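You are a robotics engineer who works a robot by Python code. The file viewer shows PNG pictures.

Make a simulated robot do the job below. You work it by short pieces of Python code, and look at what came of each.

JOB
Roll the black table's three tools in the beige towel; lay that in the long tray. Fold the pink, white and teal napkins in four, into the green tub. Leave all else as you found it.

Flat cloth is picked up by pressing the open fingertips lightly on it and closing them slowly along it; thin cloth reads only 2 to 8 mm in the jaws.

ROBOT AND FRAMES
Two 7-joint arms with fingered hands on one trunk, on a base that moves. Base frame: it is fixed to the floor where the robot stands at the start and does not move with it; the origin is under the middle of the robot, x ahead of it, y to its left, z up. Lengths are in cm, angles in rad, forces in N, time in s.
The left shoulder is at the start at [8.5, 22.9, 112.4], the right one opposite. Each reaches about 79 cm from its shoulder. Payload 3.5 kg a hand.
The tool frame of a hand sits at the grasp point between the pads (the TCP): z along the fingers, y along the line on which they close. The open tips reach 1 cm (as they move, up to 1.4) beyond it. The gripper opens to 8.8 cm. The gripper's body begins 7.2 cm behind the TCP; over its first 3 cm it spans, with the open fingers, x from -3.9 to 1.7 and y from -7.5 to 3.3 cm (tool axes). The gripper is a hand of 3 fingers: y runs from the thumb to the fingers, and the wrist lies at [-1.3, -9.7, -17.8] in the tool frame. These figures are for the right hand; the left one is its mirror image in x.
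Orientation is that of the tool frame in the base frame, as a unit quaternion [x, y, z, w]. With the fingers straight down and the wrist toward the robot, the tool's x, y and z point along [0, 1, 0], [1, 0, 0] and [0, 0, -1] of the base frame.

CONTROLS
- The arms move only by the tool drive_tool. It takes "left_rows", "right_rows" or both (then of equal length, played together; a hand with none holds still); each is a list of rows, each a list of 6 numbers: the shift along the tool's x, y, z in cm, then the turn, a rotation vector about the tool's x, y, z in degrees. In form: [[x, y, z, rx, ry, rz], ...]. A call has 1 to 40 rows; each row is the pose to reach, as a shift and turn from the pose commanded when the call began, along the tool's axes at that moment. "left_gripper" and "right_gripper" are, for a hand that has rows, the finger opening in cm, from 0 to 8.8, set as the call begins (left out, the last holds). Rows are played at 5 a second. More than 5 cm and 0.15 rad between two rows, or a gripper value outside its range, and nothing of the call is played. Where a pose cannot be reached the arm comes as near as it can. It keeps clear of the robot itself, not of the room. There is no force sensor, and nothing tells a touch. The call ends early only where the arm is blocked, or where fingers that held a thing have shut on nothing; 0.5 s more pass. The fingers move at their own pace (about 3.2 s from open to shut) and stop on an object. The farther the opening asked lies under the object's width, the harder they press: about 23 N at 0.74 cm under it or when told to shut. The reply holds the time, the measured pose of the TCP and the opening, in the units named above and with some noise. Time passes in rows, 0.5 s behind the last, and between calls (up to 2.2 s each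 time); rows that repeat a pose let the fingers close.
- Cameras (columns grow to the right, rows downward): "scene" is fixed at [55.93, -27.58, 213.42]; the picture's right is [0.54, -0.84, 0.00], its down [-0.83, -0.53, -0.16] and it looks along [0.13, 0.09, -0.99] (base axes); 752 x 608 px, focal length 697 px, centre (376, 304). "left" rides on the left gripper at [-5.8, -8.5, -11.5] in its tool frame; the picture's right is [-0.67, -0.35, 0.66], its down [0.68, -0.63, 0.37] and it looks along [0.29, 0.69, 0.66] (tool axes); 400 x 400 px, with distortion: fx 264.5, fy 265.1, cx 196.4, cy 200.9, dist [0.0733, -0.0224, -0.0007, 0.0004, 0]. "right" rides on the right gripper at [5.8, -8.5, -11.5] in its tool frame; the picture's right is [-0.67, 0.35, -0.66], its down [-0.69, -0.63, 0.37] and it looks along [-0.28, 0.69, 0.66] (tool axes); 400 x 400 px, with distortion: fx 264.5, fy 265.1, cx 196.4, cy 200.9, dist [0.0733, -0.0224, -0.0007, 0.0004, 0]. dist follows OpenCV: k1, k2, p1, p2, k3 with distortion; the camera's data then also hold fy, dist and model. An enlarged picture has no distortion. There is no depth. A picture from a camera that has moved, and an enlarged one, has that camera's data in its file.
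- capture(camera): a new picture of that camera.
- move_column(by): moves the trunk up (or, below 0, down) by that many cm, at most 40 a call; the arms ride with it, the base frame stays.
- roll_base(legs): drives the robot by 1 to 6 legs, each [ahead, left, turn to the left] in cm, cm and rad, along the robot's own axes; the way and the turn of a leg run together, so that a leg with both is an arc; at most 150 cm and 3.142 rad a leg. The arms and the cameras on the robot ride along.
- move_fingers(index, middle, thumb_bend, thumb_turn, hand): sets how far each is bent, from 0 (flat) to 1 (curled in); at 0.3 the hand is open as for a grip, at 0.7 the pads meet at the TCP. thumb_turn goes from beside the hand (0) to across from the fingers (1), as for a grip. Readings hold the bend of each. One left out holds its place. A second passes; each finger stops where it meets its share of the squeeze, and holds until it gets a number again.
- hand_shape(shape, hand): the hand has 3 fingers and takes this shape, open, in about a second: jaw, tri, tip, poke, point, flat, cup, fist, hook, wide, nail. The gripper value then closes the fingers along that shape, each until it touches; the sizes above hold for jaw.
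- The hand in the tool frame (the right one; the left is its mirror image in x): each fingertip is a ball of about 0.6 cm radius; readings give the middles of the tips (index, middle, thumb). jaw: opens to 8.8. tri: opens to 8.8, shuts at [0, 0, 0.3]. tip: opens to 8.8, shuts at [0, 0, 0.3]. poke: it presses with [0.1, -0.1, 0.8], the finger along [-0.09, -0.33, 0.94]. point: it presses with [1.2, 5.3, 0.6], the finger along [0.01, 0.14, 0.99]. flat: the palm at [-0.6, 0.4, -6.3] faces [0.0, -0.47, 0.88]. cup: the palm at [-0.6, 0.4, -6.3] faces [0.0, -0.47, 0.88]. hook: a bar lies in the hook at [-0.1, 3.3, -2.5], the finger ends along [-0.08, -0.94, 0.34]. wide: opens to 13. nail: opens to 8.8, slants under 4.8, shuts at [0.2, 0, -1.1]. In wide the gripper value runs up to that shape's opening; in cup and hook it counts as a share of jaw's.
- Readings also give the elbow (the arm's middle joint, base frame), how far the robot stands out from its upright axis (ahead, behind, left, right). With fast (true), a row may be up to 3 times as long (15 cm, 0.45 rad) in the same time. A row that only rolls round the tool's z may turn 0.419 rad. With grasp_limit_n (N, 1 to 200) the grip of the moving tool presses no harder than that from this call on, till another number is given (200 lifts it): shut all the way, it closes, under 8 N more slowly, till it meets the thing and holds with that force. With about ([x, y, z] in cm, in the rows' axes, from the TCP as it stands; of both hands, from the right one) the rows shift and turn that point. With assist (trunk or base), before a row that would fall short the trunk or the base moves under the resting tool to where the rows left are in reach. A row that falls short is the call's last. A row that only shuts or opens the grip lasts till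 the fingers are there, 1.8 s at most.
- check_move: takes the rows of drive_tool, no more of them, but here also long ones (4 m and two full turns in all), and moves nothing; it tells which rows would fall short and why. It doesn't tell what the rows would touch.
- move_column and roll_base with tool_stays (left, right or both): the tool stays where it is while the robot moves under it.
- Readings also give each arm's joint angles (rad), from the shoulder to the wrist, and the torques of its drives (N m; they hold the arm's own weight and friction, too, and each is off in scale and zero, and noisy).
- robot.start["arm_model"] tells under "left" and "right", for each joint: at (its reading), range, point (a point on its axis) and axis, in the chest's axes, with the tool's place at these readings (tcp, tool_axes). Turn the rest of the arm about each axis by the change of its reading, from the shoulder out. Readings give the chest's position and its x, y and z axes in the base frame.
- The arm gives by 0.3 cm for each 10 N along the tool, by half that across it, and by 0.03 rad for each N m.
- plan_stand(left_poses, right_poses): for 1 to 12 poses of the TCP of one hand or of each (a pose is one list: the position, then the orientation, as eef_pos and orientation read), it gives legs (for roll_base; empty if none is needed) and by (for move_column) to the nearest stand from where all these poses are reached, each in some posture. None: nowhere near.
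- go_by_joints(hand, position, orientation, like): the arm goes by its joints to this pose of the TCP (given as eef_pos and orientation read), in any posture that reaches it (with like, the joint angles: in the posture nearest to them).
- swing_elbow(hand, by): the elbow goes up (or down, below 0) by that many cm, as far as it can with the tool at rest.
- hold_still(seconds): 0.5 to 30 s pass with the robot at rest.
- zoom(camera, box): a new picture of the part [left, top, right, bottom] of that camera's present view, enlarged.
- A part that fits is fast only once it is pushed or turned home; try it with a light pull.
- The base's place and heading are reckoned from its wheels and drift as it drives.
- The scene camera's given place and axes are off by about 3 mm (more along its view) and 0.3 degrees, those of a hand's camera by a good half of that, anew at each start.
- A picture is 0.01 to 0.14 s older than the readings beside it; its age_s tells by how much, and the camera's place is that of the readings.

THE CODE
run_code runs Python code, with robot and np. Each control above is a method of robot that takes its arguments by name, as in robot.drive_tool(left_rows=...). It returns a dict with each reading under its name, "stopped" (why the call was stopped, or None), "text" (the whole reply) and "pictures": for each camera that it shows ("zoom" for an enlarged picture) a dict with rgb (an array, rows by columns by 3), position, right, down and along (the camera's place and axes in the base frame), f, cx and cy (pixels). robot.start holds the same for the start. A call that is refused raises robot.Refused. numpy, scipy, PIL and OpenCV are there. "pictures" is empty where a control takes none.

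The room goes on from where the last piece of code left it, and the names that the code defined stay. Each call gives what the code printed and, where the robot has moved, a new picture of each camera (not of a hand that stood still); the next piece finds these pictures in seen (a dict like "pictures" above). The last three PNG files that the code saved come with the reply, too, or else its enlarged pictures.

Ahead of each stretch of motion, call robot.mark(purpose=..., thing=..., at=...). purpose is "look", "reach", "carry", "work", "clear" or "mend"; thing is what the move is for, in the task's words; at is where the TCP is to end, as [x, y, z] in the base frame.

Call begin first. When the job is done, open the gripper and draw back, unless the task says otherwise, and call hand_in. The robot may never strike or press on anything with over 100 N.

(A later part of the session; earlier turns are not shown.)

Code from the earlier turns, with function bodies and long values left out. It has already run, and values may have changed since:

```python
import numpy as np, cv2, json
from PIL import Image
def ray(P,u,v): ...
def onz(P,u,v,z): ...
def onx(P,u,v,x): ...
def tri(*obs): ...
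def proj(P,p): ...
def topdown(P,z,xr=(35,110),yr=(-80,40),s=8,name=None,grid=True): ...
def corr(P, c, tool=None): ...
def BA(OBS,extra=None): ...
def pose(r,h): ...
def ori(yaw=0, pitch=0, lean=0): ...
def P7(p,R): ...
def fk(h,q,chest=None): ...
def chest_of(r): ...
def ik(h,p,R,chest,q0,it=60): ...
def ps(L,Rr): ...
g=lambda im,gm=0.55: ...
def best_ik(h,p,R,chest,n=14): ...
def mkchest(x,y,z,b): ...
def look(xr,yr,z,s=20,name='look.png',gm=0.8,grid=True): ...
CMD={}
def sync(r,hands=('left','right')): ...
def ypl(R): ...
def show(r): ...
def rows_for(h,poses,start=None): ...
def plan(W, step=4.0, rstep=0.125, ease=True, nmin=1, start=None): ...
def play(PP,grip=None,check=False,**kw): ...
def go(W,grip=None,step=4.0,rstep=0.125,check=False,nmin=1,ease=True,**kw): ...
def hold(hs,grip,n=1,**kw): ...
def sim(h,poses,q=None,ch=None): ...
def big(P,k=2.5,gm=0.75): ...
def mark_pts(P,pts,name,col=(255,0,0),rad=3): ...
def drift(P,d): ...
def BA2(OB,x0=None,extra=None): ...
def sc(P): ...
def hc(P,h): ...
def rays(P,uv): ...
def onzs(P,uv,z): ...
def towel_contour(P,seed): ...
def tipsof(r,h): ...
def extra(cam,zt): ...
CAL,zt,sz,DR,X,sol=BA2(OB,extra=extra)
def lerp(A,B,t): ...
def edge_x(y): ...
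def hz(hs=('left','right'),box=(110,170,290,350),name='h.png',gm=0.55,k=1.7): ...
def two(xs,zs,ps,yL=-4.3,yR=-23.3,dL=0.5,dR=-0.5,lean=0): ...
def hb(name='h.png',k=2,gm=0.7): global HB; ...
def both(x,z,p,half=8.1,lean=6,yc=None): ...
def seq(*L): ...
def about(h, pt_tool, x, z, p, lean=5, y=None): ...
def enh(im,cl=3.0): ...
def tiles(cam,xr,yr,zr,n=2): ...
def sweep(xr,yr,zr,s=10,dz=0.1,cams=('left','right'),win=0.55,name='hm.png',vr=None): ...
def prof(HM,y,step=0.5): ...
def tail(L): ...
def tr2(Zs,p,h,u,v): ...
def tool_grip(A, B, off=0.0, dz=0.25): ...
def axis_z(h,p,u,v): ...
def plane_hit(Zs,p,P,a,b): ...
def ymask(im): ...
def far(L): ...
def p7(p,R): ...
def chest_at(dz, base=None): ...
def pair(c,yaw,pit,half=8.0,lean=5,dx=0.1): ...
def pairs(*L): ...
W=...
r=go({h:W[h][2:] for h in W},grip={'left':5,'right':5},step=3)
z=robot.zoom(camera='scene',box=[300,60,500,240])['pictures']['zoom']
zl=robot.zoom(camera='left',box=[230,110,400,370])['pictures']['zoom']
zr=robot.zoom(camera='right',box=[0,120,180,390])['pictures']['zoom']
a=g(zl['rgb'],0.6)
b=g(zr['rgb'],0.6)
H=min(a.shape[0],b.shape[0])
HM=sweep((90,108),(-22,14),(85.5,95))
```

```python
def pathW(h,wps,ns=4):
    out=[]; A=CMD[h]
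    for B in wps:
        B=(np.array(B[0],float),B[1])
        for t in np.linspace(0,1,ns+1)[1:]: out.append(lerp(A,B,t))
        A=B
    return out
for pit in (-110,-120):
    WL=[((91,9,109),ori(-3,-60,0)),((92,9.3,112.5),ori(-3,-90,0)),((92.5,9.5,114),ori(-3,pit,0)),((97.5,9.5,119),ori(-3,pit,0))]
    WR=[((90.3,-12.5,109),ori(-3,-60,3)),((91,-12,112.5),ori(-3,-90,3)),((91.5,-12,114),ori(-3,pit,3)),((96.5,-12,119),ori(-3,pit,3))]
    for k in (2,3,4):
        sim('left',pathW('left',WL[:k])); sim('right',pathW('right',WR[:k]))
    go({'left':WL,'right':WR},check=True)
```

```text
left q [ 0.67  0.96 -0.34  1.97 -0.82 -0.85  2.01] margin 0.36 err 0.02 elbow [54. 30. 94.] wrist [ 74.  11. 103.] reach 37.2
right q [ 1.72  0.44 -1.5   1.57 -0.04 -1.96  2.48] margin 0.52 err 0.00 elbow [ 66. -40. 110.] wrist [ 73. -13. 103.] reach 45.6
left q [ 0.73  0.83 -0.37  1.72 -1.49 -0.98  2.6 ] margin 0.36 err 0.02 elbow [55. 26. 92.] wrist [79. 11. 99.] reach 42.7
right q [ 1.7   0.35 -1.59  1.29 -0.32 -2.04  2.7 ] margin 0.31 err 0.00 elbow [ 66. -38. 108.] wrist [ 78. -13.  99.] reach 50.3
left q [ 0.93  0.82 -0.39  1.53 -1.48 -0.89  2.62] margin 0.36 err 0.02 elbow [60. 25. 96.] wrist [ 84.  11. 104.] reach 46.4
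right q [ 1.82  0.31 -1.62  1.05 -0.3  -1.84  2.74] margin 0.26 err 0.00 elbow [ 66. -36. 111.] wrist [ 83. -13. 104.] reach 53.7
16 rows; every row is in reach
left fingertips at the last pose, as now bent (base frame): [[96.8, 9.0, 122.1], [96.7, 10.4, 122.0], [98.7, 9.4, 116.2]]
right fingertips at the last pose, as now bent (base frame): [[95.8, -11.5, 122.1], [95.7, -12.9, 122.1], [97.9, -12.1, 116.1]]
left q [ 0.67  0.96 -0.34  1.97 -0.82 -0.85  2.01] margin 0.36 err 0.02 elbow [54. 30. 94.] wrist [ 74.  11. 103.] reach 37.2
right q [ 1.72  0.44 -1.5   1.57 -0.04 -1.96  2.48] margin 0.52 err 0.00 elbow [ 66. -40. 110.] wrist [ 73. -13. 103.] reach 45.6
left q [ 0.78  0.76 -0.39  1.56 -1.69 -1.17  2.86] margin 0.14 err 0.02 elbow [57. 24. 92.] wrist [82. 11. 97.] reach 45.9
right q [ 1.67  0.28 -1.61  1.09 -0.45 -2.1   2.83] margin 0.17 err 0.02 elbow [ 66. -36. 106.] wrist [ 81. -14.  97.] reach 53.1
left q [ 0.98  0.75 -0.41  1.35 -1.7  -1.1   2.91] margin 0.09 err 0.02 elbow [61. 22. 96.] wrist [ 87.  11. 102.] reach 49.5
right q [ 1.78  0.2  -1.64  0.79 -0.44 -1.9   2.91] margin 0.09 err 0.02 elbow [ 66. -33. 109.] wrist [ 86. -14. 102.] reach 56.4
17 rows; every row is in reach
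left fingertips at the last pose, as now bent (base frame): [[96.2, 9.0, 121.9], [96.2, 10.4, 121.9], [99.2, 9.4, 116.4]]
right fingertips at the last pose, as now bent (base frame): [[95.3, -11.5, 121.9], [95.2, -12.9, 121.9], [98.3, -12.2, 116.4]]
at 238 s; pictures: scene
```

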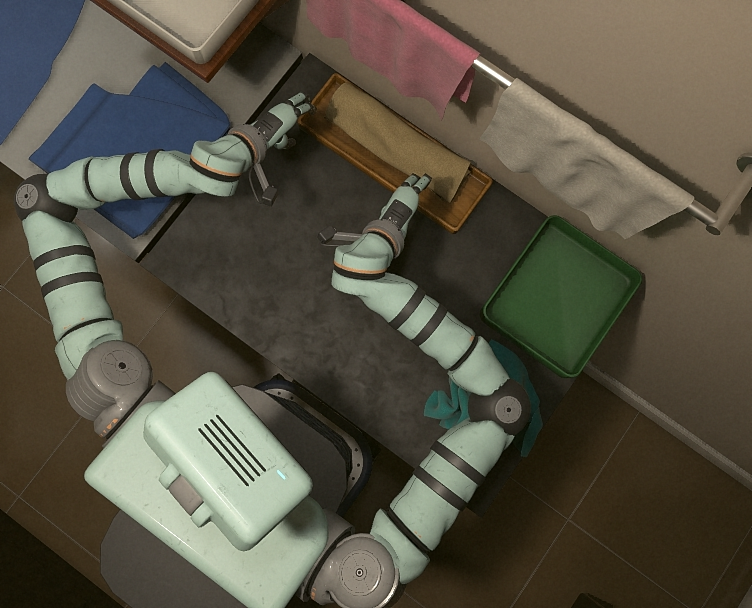

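```python
robot.mark(purpose='reach',thing='pink napkin, lower front corners',at=[96.8,-1.3,119])
WL=[((89.5,9,109.5),ori(-3,-52,0)),((90,9.3,115),ori(-3,-82,0))]
WR=[((88.8,-12.8,109.5),ori(-3,-52,3)),((89,-12.2,115),ori(-3,-82,3))]
r=go({'left':WL,'right':WR})
show(r)
hb()
```

```text
t 241.0 stopped None
  left [ 89.96   9.26 114.98] [ -3.1 -81.5  -0. ] w 4.97 elbow [53.1, 32.4, 99.6] q [ 0.72  1.15 -0.33  2.15 -0.32 -1.    1.82]
  right [ 88.88 -12.24 115.05] [ -3.1 -82.2   2.9] w 5.04 elbow [66.3, -41.8, 111.8] q [ 1.77  0.5  -1.41  1.75  0.18 -2.    2.36]
at 241 s; pictures: scene, right, left, h.png
```

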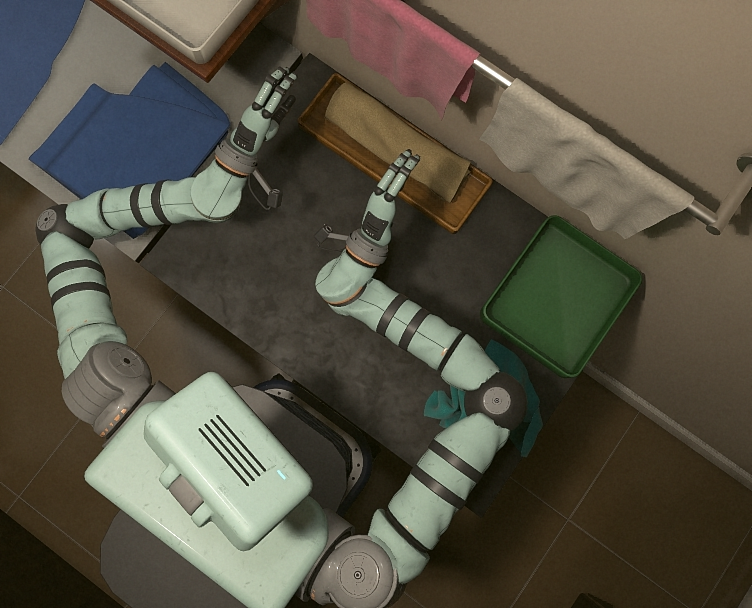

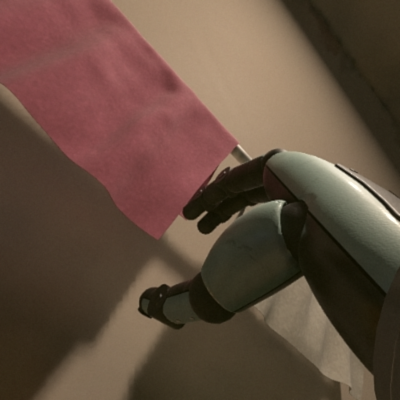

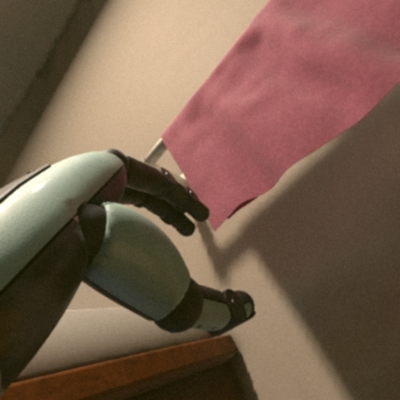

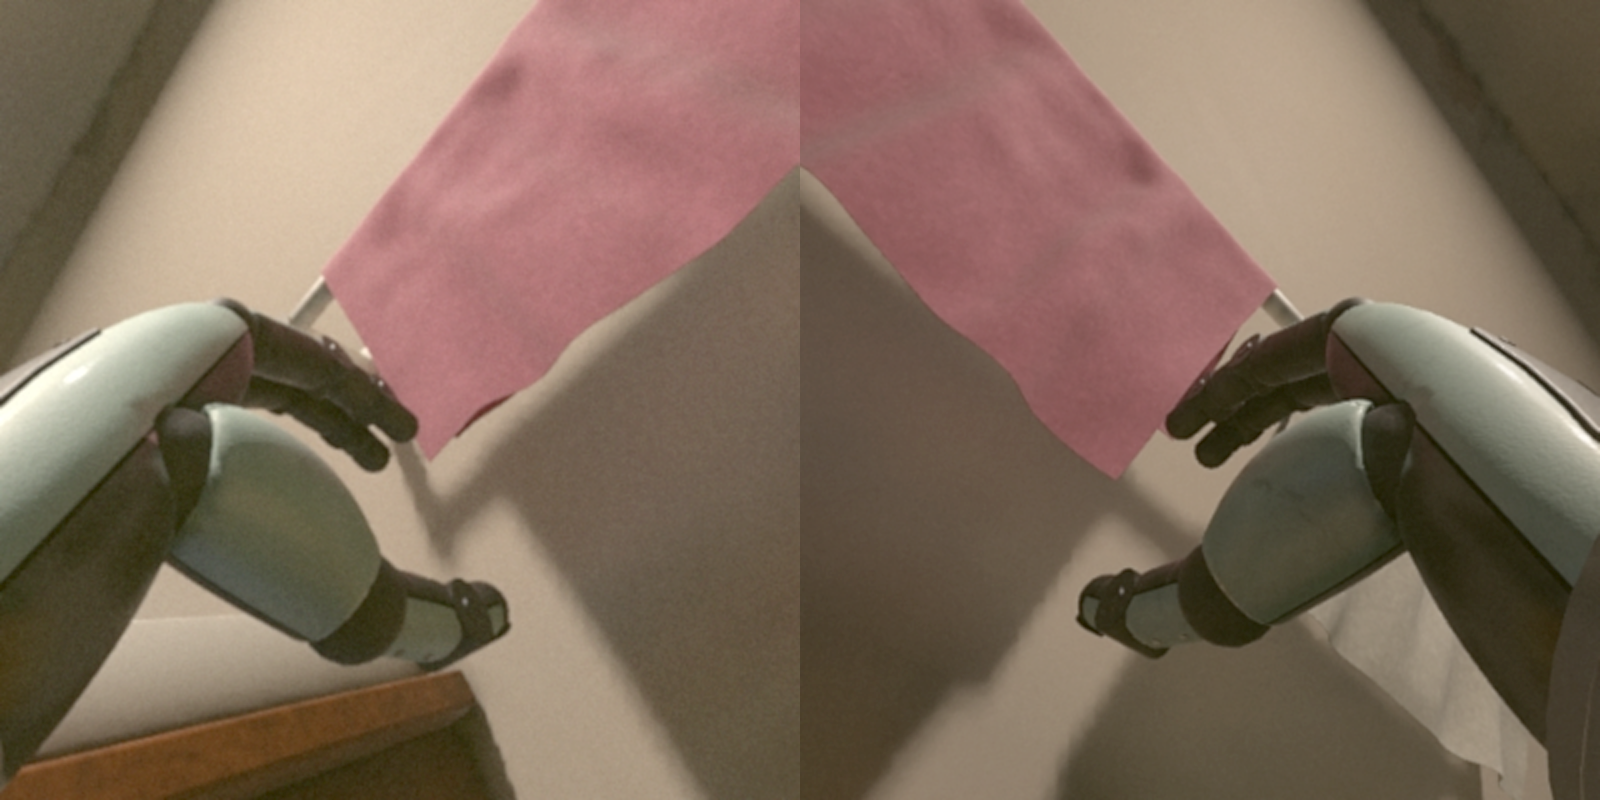

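```python
Zp=sc(robot.zoom(camera='scene',box=[295,0,495,162])['pictures']['zoom'])
Image.fromarray(g(Zp['rgb'],0.7)).save('z1.png')
def pinkmask(rgb):
    a=cv2.GaussianBlur(rgb.astype(np.float32),(0,0),1.0)
    return ((a[...,0]>1.45*a[...,1])&(a[...,2]>0.95*a[...,1])&(a[...,0]>50)).astype(np.uint8)
print(Zp['rgb'].shape, HB['left']['rgb'].shape)
m=pinkmask(Zp['rgb']); Image.fromarray(m*255).save('m.png')
```

```text
(608, 752, 3) (800, 800, 3)
at 241 s; pictures: z1.png, m.png
```

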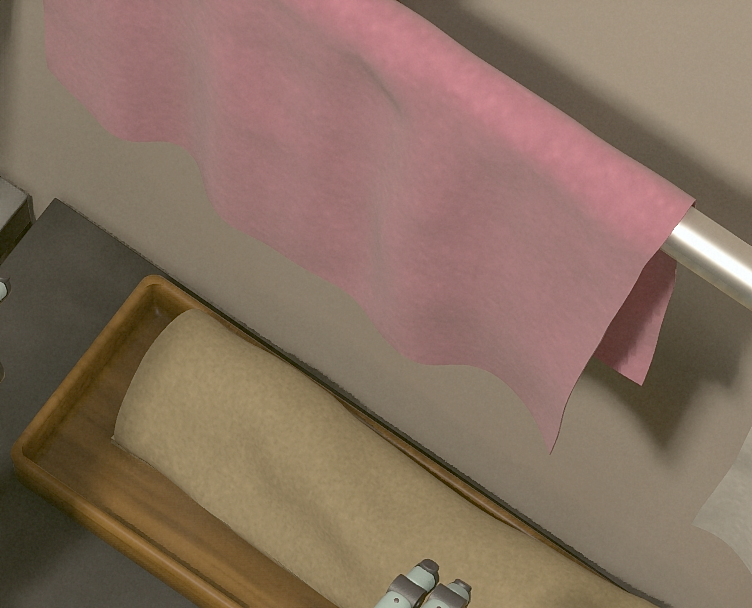

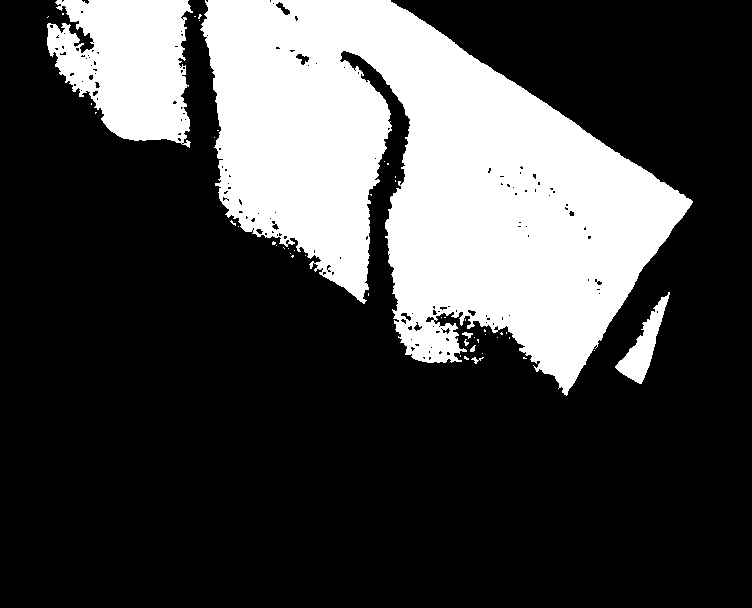

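```python
cR=tri((Zp,551,455),(HB['right'],317,479)); print('right corner',cR)
cL=tri((Zp,47,67),(HB['left'],430,461)); print('left corner',cL)
print('back right',tri((Zp,643,386),(HB['right'],367,440)))
print('top right',tri((Zp,675,232),(HB['right'],474,287)))
zR=cR[0][2] if isinstance(cR,tuple) else cR[2]; zL=cL[0][2] if isinstance(cL,tuple) else cL[2]
for u,v in [(47,67),(70,92),(95,117),(125,139),(160,140),(190,150),(205,185),(230,226),(290,258),(350,295),(385,340),(420,364),(470,364),(505,382),(530,413),(551,455)]:
    p=onz(Zp,u,v,zL+(zR-zL)*(u-47)/504); print(np.round(p,1), np.round(proj(HB['left'],p)[0]) if p[1]>-2 else np.round(proj(HB['right'],p)[0]))
```

```text
right corner (array([ 96.4 , -13.29, 118.27]), [0.02, 0.02])
left corner (array([ 98.21,  10.98, 120.57]), [0.0, 0.0])
back right (array([ 98.6 , -15.25, 122.92]), [0.17, 0.17])
top right (array([ 97.19, -15.19, 136.4 ]), [0.12, 0.12])
[ 98.2  11.  120.6] [430. 461.]
[ 97.9   9.7 120.5] [447. 443.]
[ 97.6   8.4 120.4] [467. 423.]
[ 97.5   7.  120.2] [492. 403.]
[ 98.3   5.9 120.1] [521. 394.]
[ 98.6   4.7 119.9] [546. 381.]
[ 97.8   3.5 119.8] [563. 354.]
[ 96.9   1.8 119.7] [593. 318.]
[ 97.2  -0.8 119.5] [655. 276.]
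[ 97.3  -3.5 119.2] [142. 309.]
[ 96.6  -5.6 119. ] [187. 342.]
[ 96.5  -7.2 118.9] [217. 373.]
[ 97.7  -8.8 118.6] [232. 411.]
[ 97.9 -10.3 118.5] [254. 437.]
[ 97.4 -11.7 118.4] [283. 459.]
[ 96.4 -13.3 118.3] [318. 480.]
at 241 s; pictures: none, as the robot has not moved
```

```python
o,d=ray(HB['left'],457,436); print([np.round(o+d*((x-o[0])/d[0]),1) for x in (99,100,101)])
pit=-115
WL=[((93.5,9.3,119.6),ori(-3,-104,0)),((96.3,9.3,120.7),ori(-3,pit,0)),((97.6,9.3,121.4),ori(-3,pit,0)),((97.65,9.3,122.6),ori(-3,pit,0))]
WR=[((92.8,-11.9,117.8),ori(-3,-104,3)),((95.8,-11.7,118.6),ori(-3,pit,3)),((97.25,-11.7,119.3),ori(-3,pit,3)),((97.35,-11.7,120.5),ori(-3,pit,3))]
sim('left',pathW('left',WL)); sim('right',pathW('right',WR))
r=go({'left':WL,'right':WR},grip={'left':4.0,'right':4.0},step=1.2,rstep=0.1)
show(r); print(tipsof(r,'left'),tipsof(r,'right'))
hb()
Zp=sc(robot.zoom(camera='scene',box=[280,0,500,178])['pictures']['zoom']); Image.fromarray(g(Zp['rgb'],0.7)).save('z1.png')
```

```text
[array([ 99. ,   9.4, 121. ]), array([100. ,   9.7, 121.6]), array([101. ,   9.9, 122.2])]
left q [ 1.03  0.83 -0.43  1.46 -1.5  -0.96  2.7 ] margin 0.28 err 0.03 elbow [61. 24. 98.] wrist [ 86.  11. 106.] reach 47.6
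right q [ 1.84  0.23 -1.65  0.87 -0.35 -1.83  2.83] margin 0.16 err 0.03 elbow [ 66. -34. 111.] wrist [ 85. -13. 104.] reach 55.7
t 244.5 stopped None
  left [ 97.61   9.28 122.63] [177.4 -65.2 179.8] w 3.98 elbow [61.1, 24.2, 98.01] q [ 1.02  0.84 -0.42  1.49 -1.48 -0.94  2.67]
  right [ 97.33 -11.77 120.52] [ 177.   -64.9 -177.2] w 3.91 elbow [66.1, -34.1, 111.3] q [ 1.85  0.25 -1.66  0.9  -0.33 -1.85  2.82]
[[ 96.812   8.765 125.159]
 [ 96.773  10.239 125.142]
 [ 98.935   9.158 120.226]] [[ 96.645 -11.235 122.903]
 [ 96.511 -12.661 123.052]
 [ 98.742 -11.74  118.209]]
at 245 s; pictures: scene, right, left, h.png, z1.png
```

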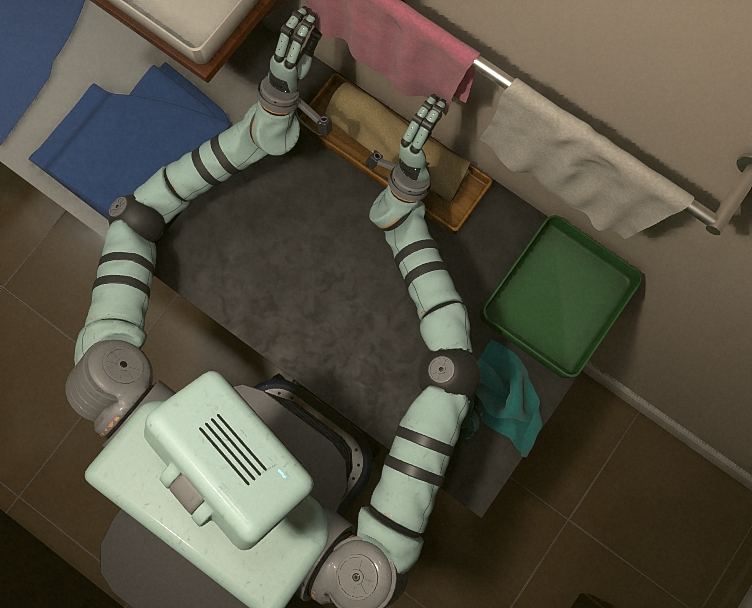

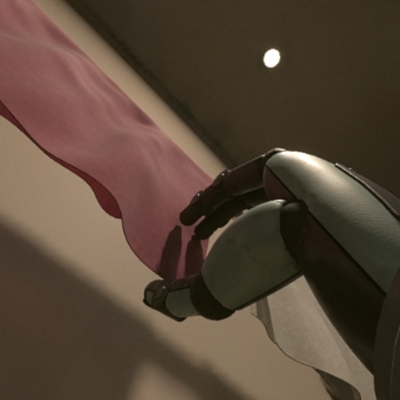

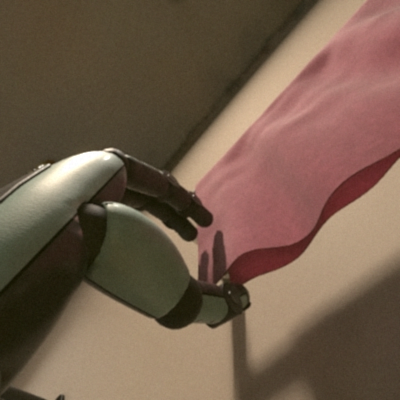

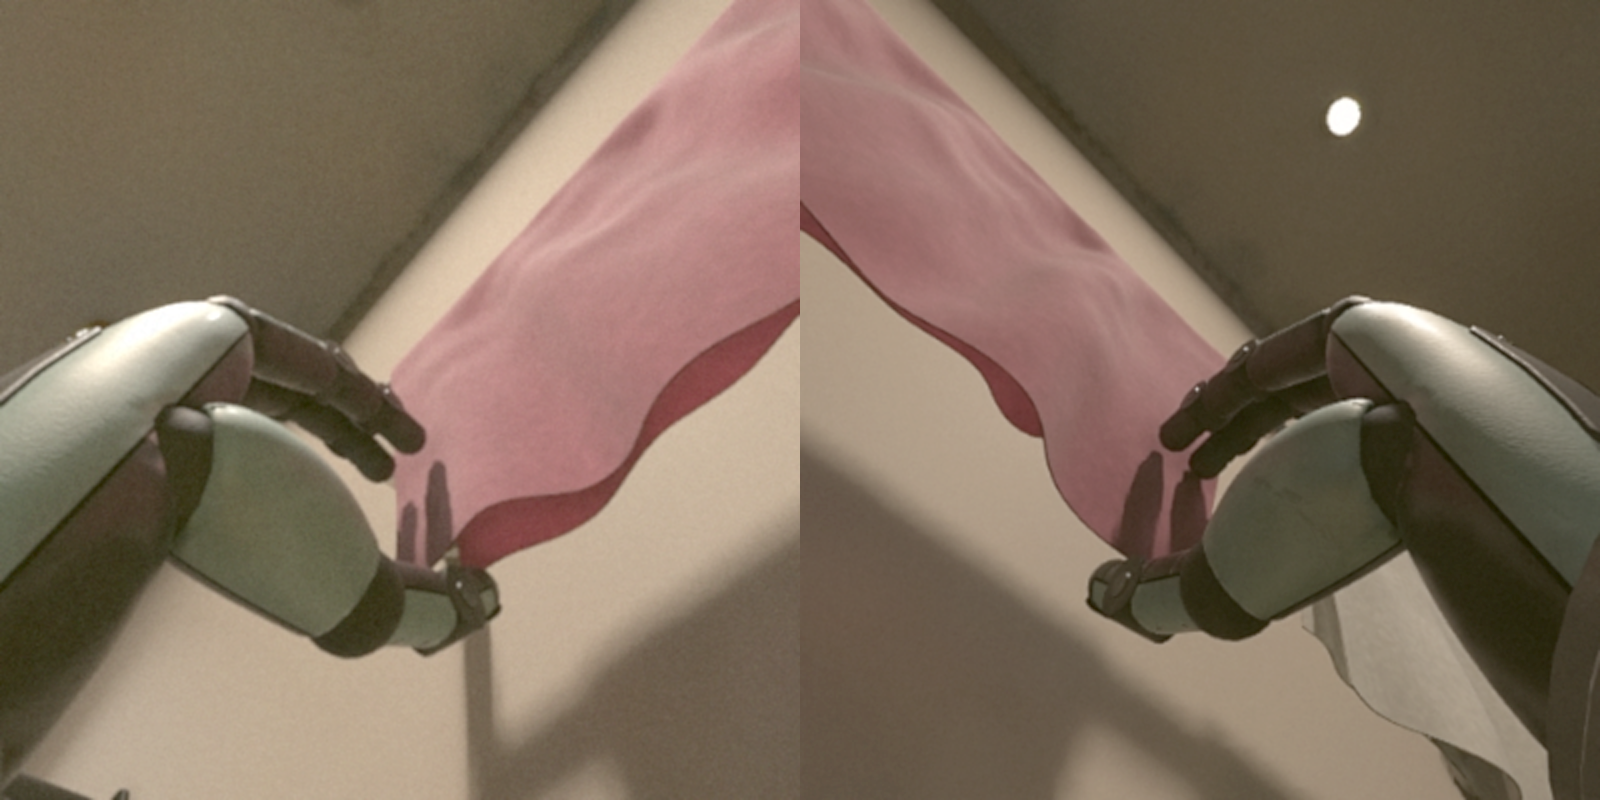

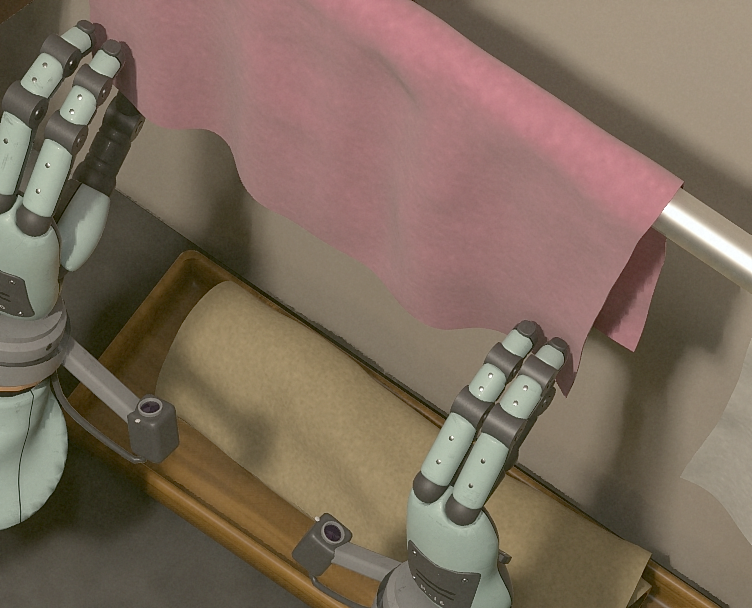

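```python
r=hold(['left','right'],{'left':0,'right':0},n=1,grasp_limit_n=12)
show(r)
hb()
```

```text
t 247.0 stopped None
  left [ 97.62   9.29 122.61] [177.1 -65.2 179.8] w 0.0 elbow [61.1, 24.1, 98.0] q [ 1.02  0.84 -0.42  1.49 -1.48 -0.95  2.67]
  right [ 97.33 -11.76 120.53] [ 176.9  -64.9 -177. ] w 0.0 elbow [66.1, -34.1, 111.3] q [ 1.85  0.25 -1.66  0.9  -0.33 -1.85  2.82]
at 247 s; pictures: scene, right, left, h.png
```

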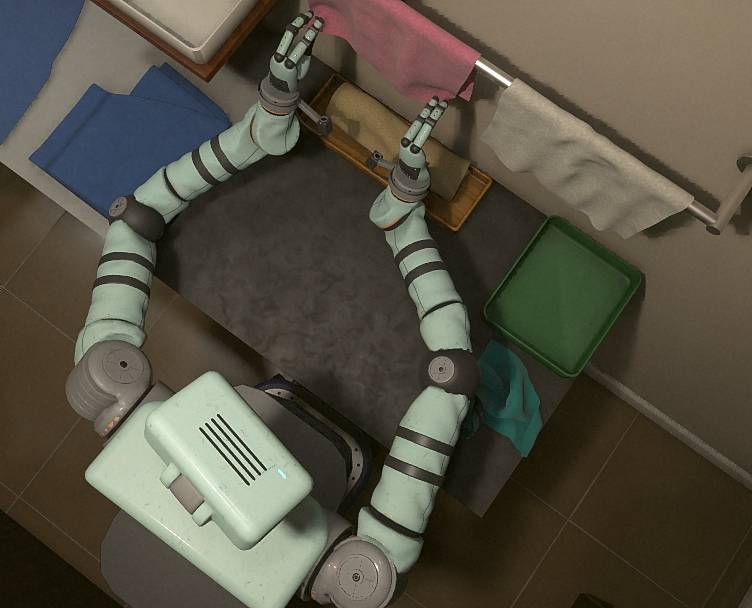

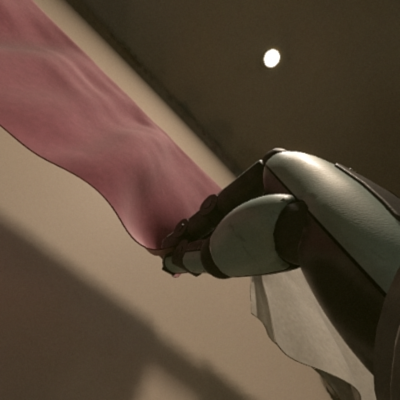

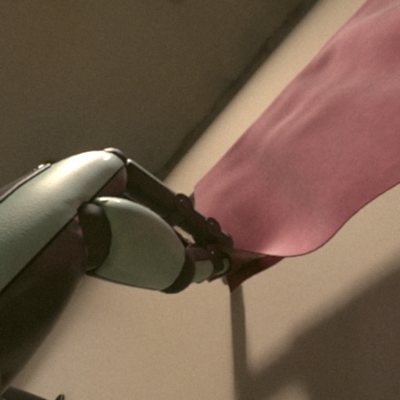

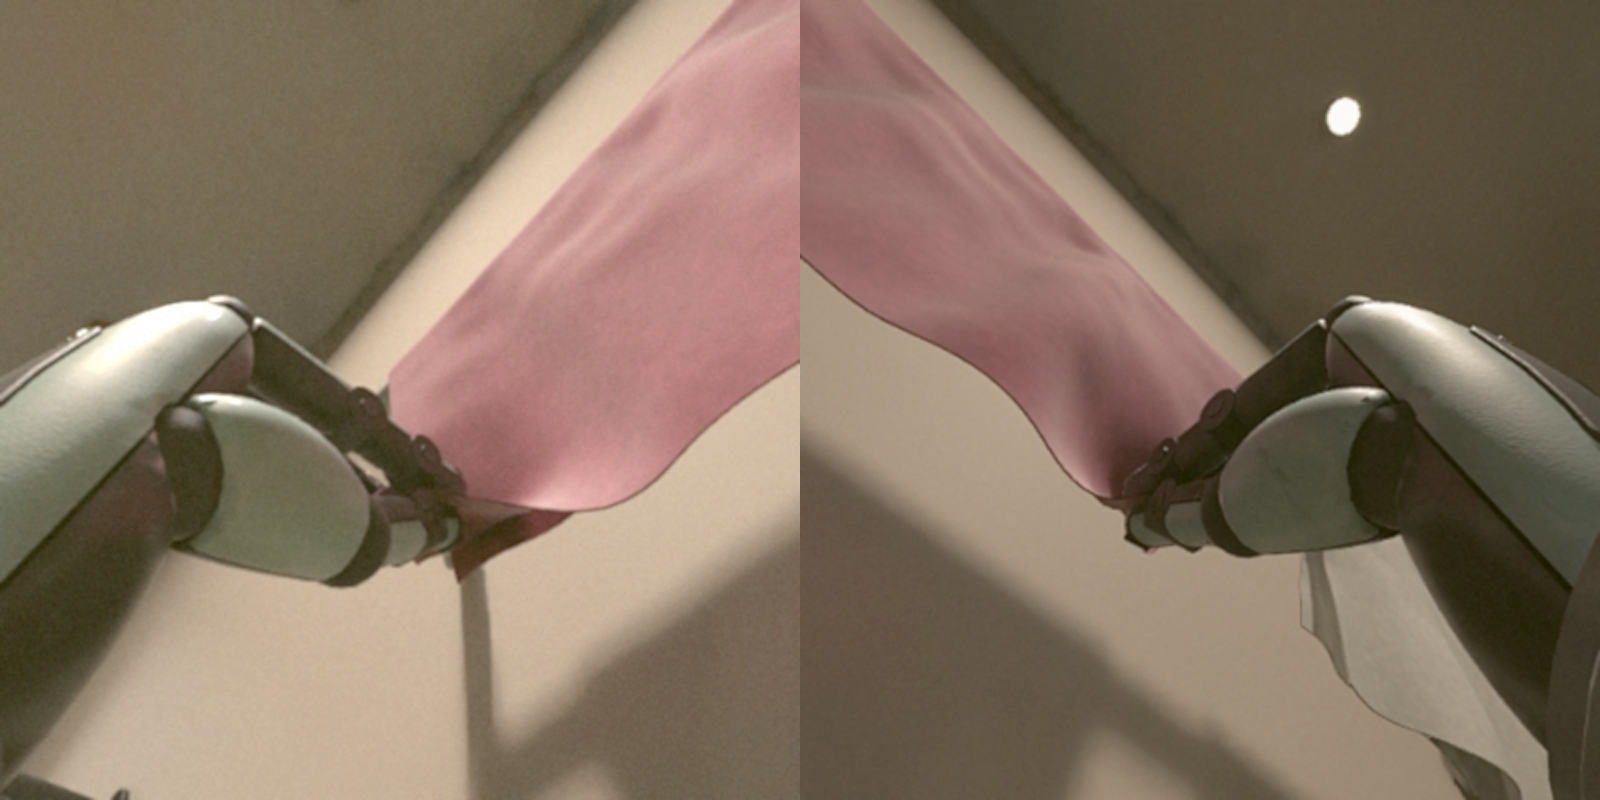

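```python
hz(box=(140,200,270,320))
Zp=sc(robot.zoom(camera='scene',box=[280,0,500,178])['pictures']['zoom']); Image.fromarray(g(Zp['rgb'],0.7)).save('z1.png')
```

```text
at 248 s; pictures: h.png, z1.png
```

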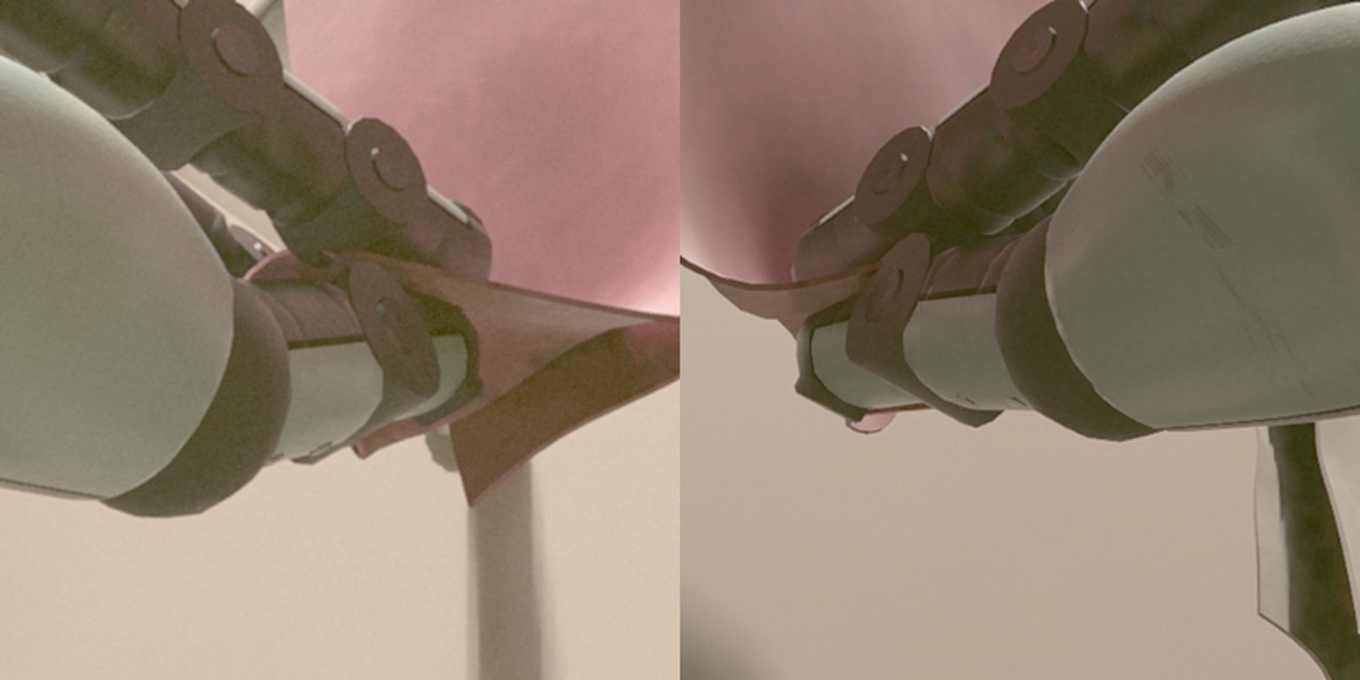

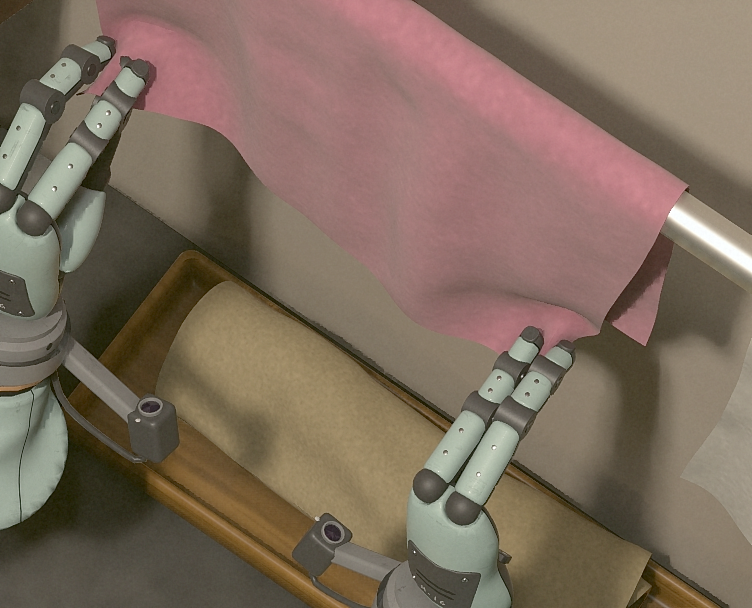

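```python
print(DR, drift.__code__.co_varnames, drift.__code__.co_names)
robot.mark(purpose='carry',thing='pink napkin off the rail to the table',at=[69,-8,121])
WL=[((94.5,9.3,121.8),ori(-3,-100,0)),((91.3,9.3,121.3),ori(-3,-80,0))]
WR=[((93.8,-11.8,120.7),ori(-3,-100,3)),((90.1,-12.0,121.3),ori(-3,-80,2))]
r=go({'left':WL,'right':WR},step=1.5)
show(r)
r=robot.roll_base(legs=[[-15,0,0]])
sync(r); show(r); print(r['robot x, y, heading'])
hb()
```

```text
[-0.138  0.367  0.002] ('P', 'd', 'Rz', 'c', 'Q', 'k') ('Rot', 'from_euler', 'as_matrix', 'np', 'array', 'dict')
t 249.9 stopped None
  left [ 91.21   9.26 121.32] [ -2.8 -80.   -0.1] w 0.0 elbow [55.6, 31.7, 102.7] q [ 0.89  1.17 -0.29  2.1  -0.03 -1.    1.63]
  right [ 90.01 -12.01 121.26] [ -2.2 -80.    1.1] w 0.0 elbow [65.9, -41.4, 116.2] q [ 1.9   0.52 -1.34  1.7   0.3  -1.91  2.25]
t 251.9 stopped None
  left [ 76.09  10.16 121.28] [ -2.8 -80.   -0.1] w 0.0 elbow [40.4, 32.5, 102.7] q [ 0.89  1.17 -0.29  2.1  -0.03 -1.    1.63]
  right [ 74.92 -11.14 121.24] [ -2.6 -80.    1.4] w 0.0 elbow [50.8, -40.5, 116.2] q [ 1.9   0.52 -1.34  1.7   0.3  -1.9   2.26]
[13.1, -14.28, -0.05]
at 252 s; pictures: scene, right, left, h.png
```

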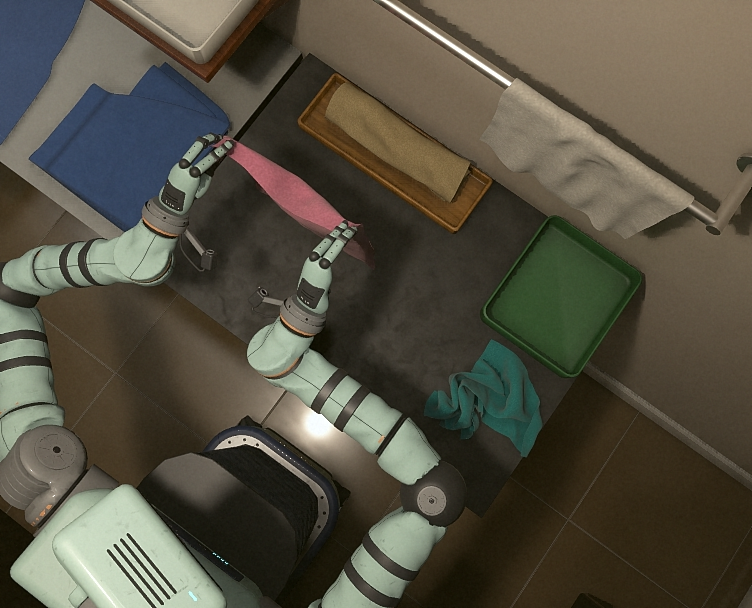

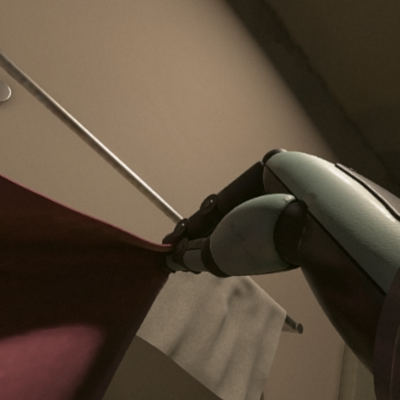

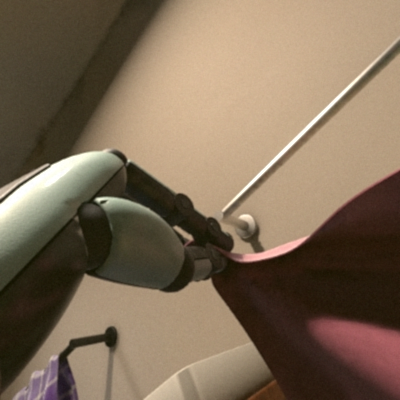

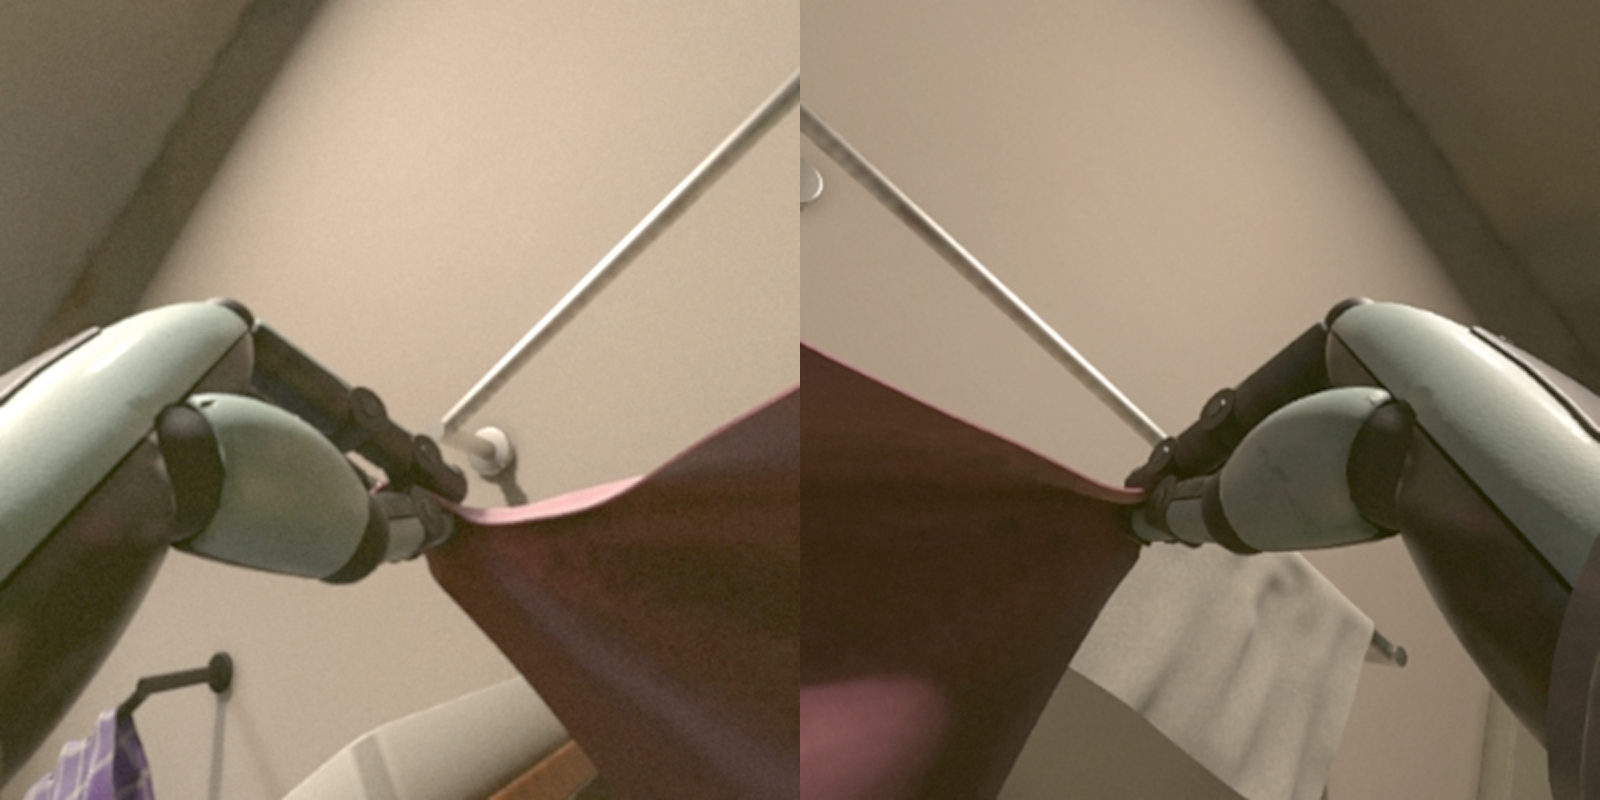

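```python
def pr(c,pit,half=11.0,yaw=-3,lean=0): return pair(c,yaw,pit,half=half,lean=lean,dx=0)
W1=pairs(pr((72,-7,121.3),-64,10.8),pr((67.8,-13.5,120.6),-48))
W2=pairs(pr((70.5,-13.7,116.3),-42),pr((77,-14,110),-35),pr((85,-14.4,103),-28))
for k in (2,3,5):
    for h in ('left','right'): sim(h,pathW(h,(W1[h]+W2[h])[:k]))
go({h:W1[h]+W2[h] for h in W1},step=2.5,check=True)
```

```text
left q [ 1.42  0.89 -0.44  2.24  1.1  -2.14  1.71] margin 0.26 err 0.02 elbow [ 50.  23. 108.] wrist [ 49.  -0. 125.] reach 30.8
right q [ 1.8   0.93 -0.92  2.16  1.18 -2.12  2.08] margin 0.35 err 0.00 elbow [ 47. -52. 118.] wrist [ 47. -25. 125.] reach 32.8
left q [ 1.36  0.87 -0.48  2.16  1.06 -2.05  1.66] margin 0.26 err 0.03 elbow [ 50.  23. 106.] wrist [ 52.  -0. 123.] reach 32.7
right q [ 1.73  0.92 -0.96  2.09  1.14 -2.01  2.02] margin 0.35 err 0.03 elbow [ 47. -53. 116.] wrist [ 51. -25. 123.] reach 34.6
left q [ 1.34  0.72 -0.67  1.52  0.82 -1.45  1.29] margin 0.26 err 0.03 elbow [ 51.  19. 104.] wrist [ 69.  -1. 114.] reach 46.6
right q [ 1.62  0.71 -1.09  1.43  0.9  -1.39  1.6 ] margin 0.35 err 0.03 elbow [ 50. -48. 110.] wrist [ 67. -26. 114.] reach 48.1
18 rows; every row is in reach
left fingertips at the last pose, as now bent (base frame): [[85.7, -4.2, 102.8], [85.4, -2.4, 102.7], [85.3, -3.4, 102.7]]
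right fingertips at the last pose, as now bent (base frame): [[84.7, -24.8, 102.8], [84.6, -26.2, 102.7], [84.2, -25.4, 102.4]]
at 255 s; pictures: scene
```

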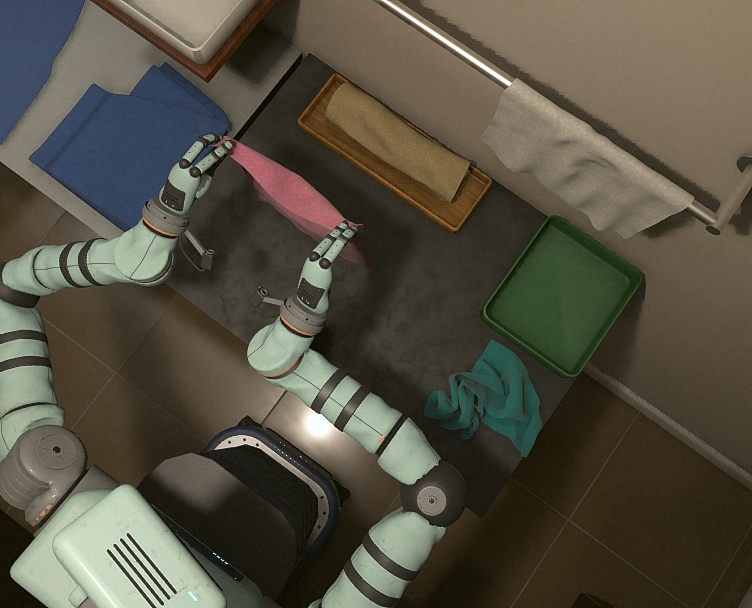

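```python
Zp=sc(robot.zoom(camera='scene',box=[205,120,405,282])['pictures']['zoom']); Image.fromarray(g(Zp['rgb'],0.55)).save('z1.png')
for h in ('left','right'):
    print(h,np.round(proj(Zp,tipsof(r,h)),1))
```

```text
left [[93.5 84.8]
 [54.8 64.7]
 [73.7 82.3]]
right [[525.1 392.3]
 [558.2 411.5]
 [539.4 407.9]]
at 255 s; pictures: z1.png
```

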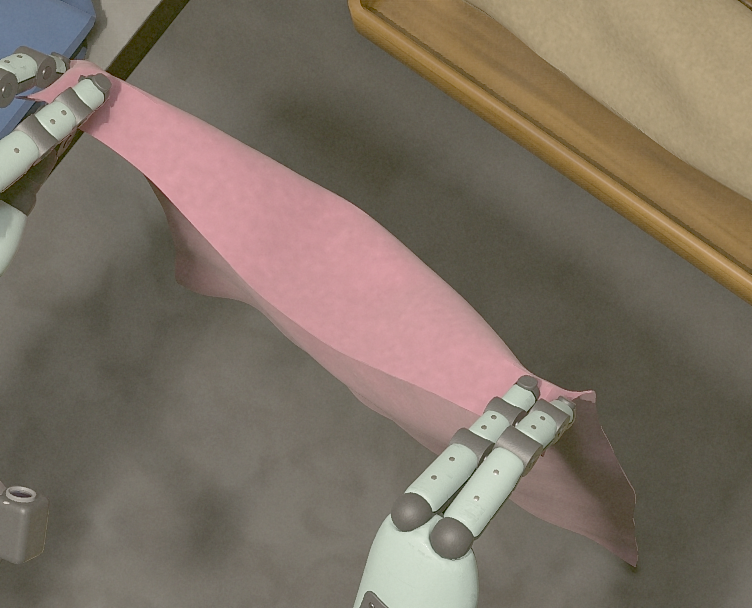

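```python
for z in (86,89,92,95):
    a=onz(Zp,178,283,z); b=onz(Zp,637,567,z); print(z,np.round(a,1),np.round(b,1),round(np.linalg.norm(a-b),1))
robot.mark(purpose='work',thing='pink napkin: lay half of it flat for the first fold',at=[85,-14.4,103])
r=go({h:W1[h]+W2[h] for h in W1},step=2.0)
show(r)
Zs,im=look((58,95),(-35,8),86,18,'a.png')
hb()
```

```text
86 [77.9 13.7 86. ] [ 78.2 -13.7  86. ] 27.4
89 [77.4 12.8 89. ] [ 77.7 -14.   89. ] 26.8
92 [76.8 11.8 92. ] [ 77.1 -14.4  92. ] 26.2
95 [76.3 10.8 95. ] [ 76.6 -14.7  95. ] 25.5
t 261.0 stopped None
  left [ 85.56  -3.44 103.02] [ -3.  -28.2   0. ] w 0.0 elbow [51.1, 18.9, 103.3] q [ 1.32  0.72 -0.64  1.55  0.81 -1.47  1.29]
  right [ 84.43 -25.46 103.02] [ -3.1 -28.3  -0.1] w 0.0 elbow [49.6, -48.4, 110.4] q [ 1.63  0.72 -1.09  1.46  0.9  -1.41  1.61]
at 261 s; pictures: scene, right, left, a.png, h.png
```

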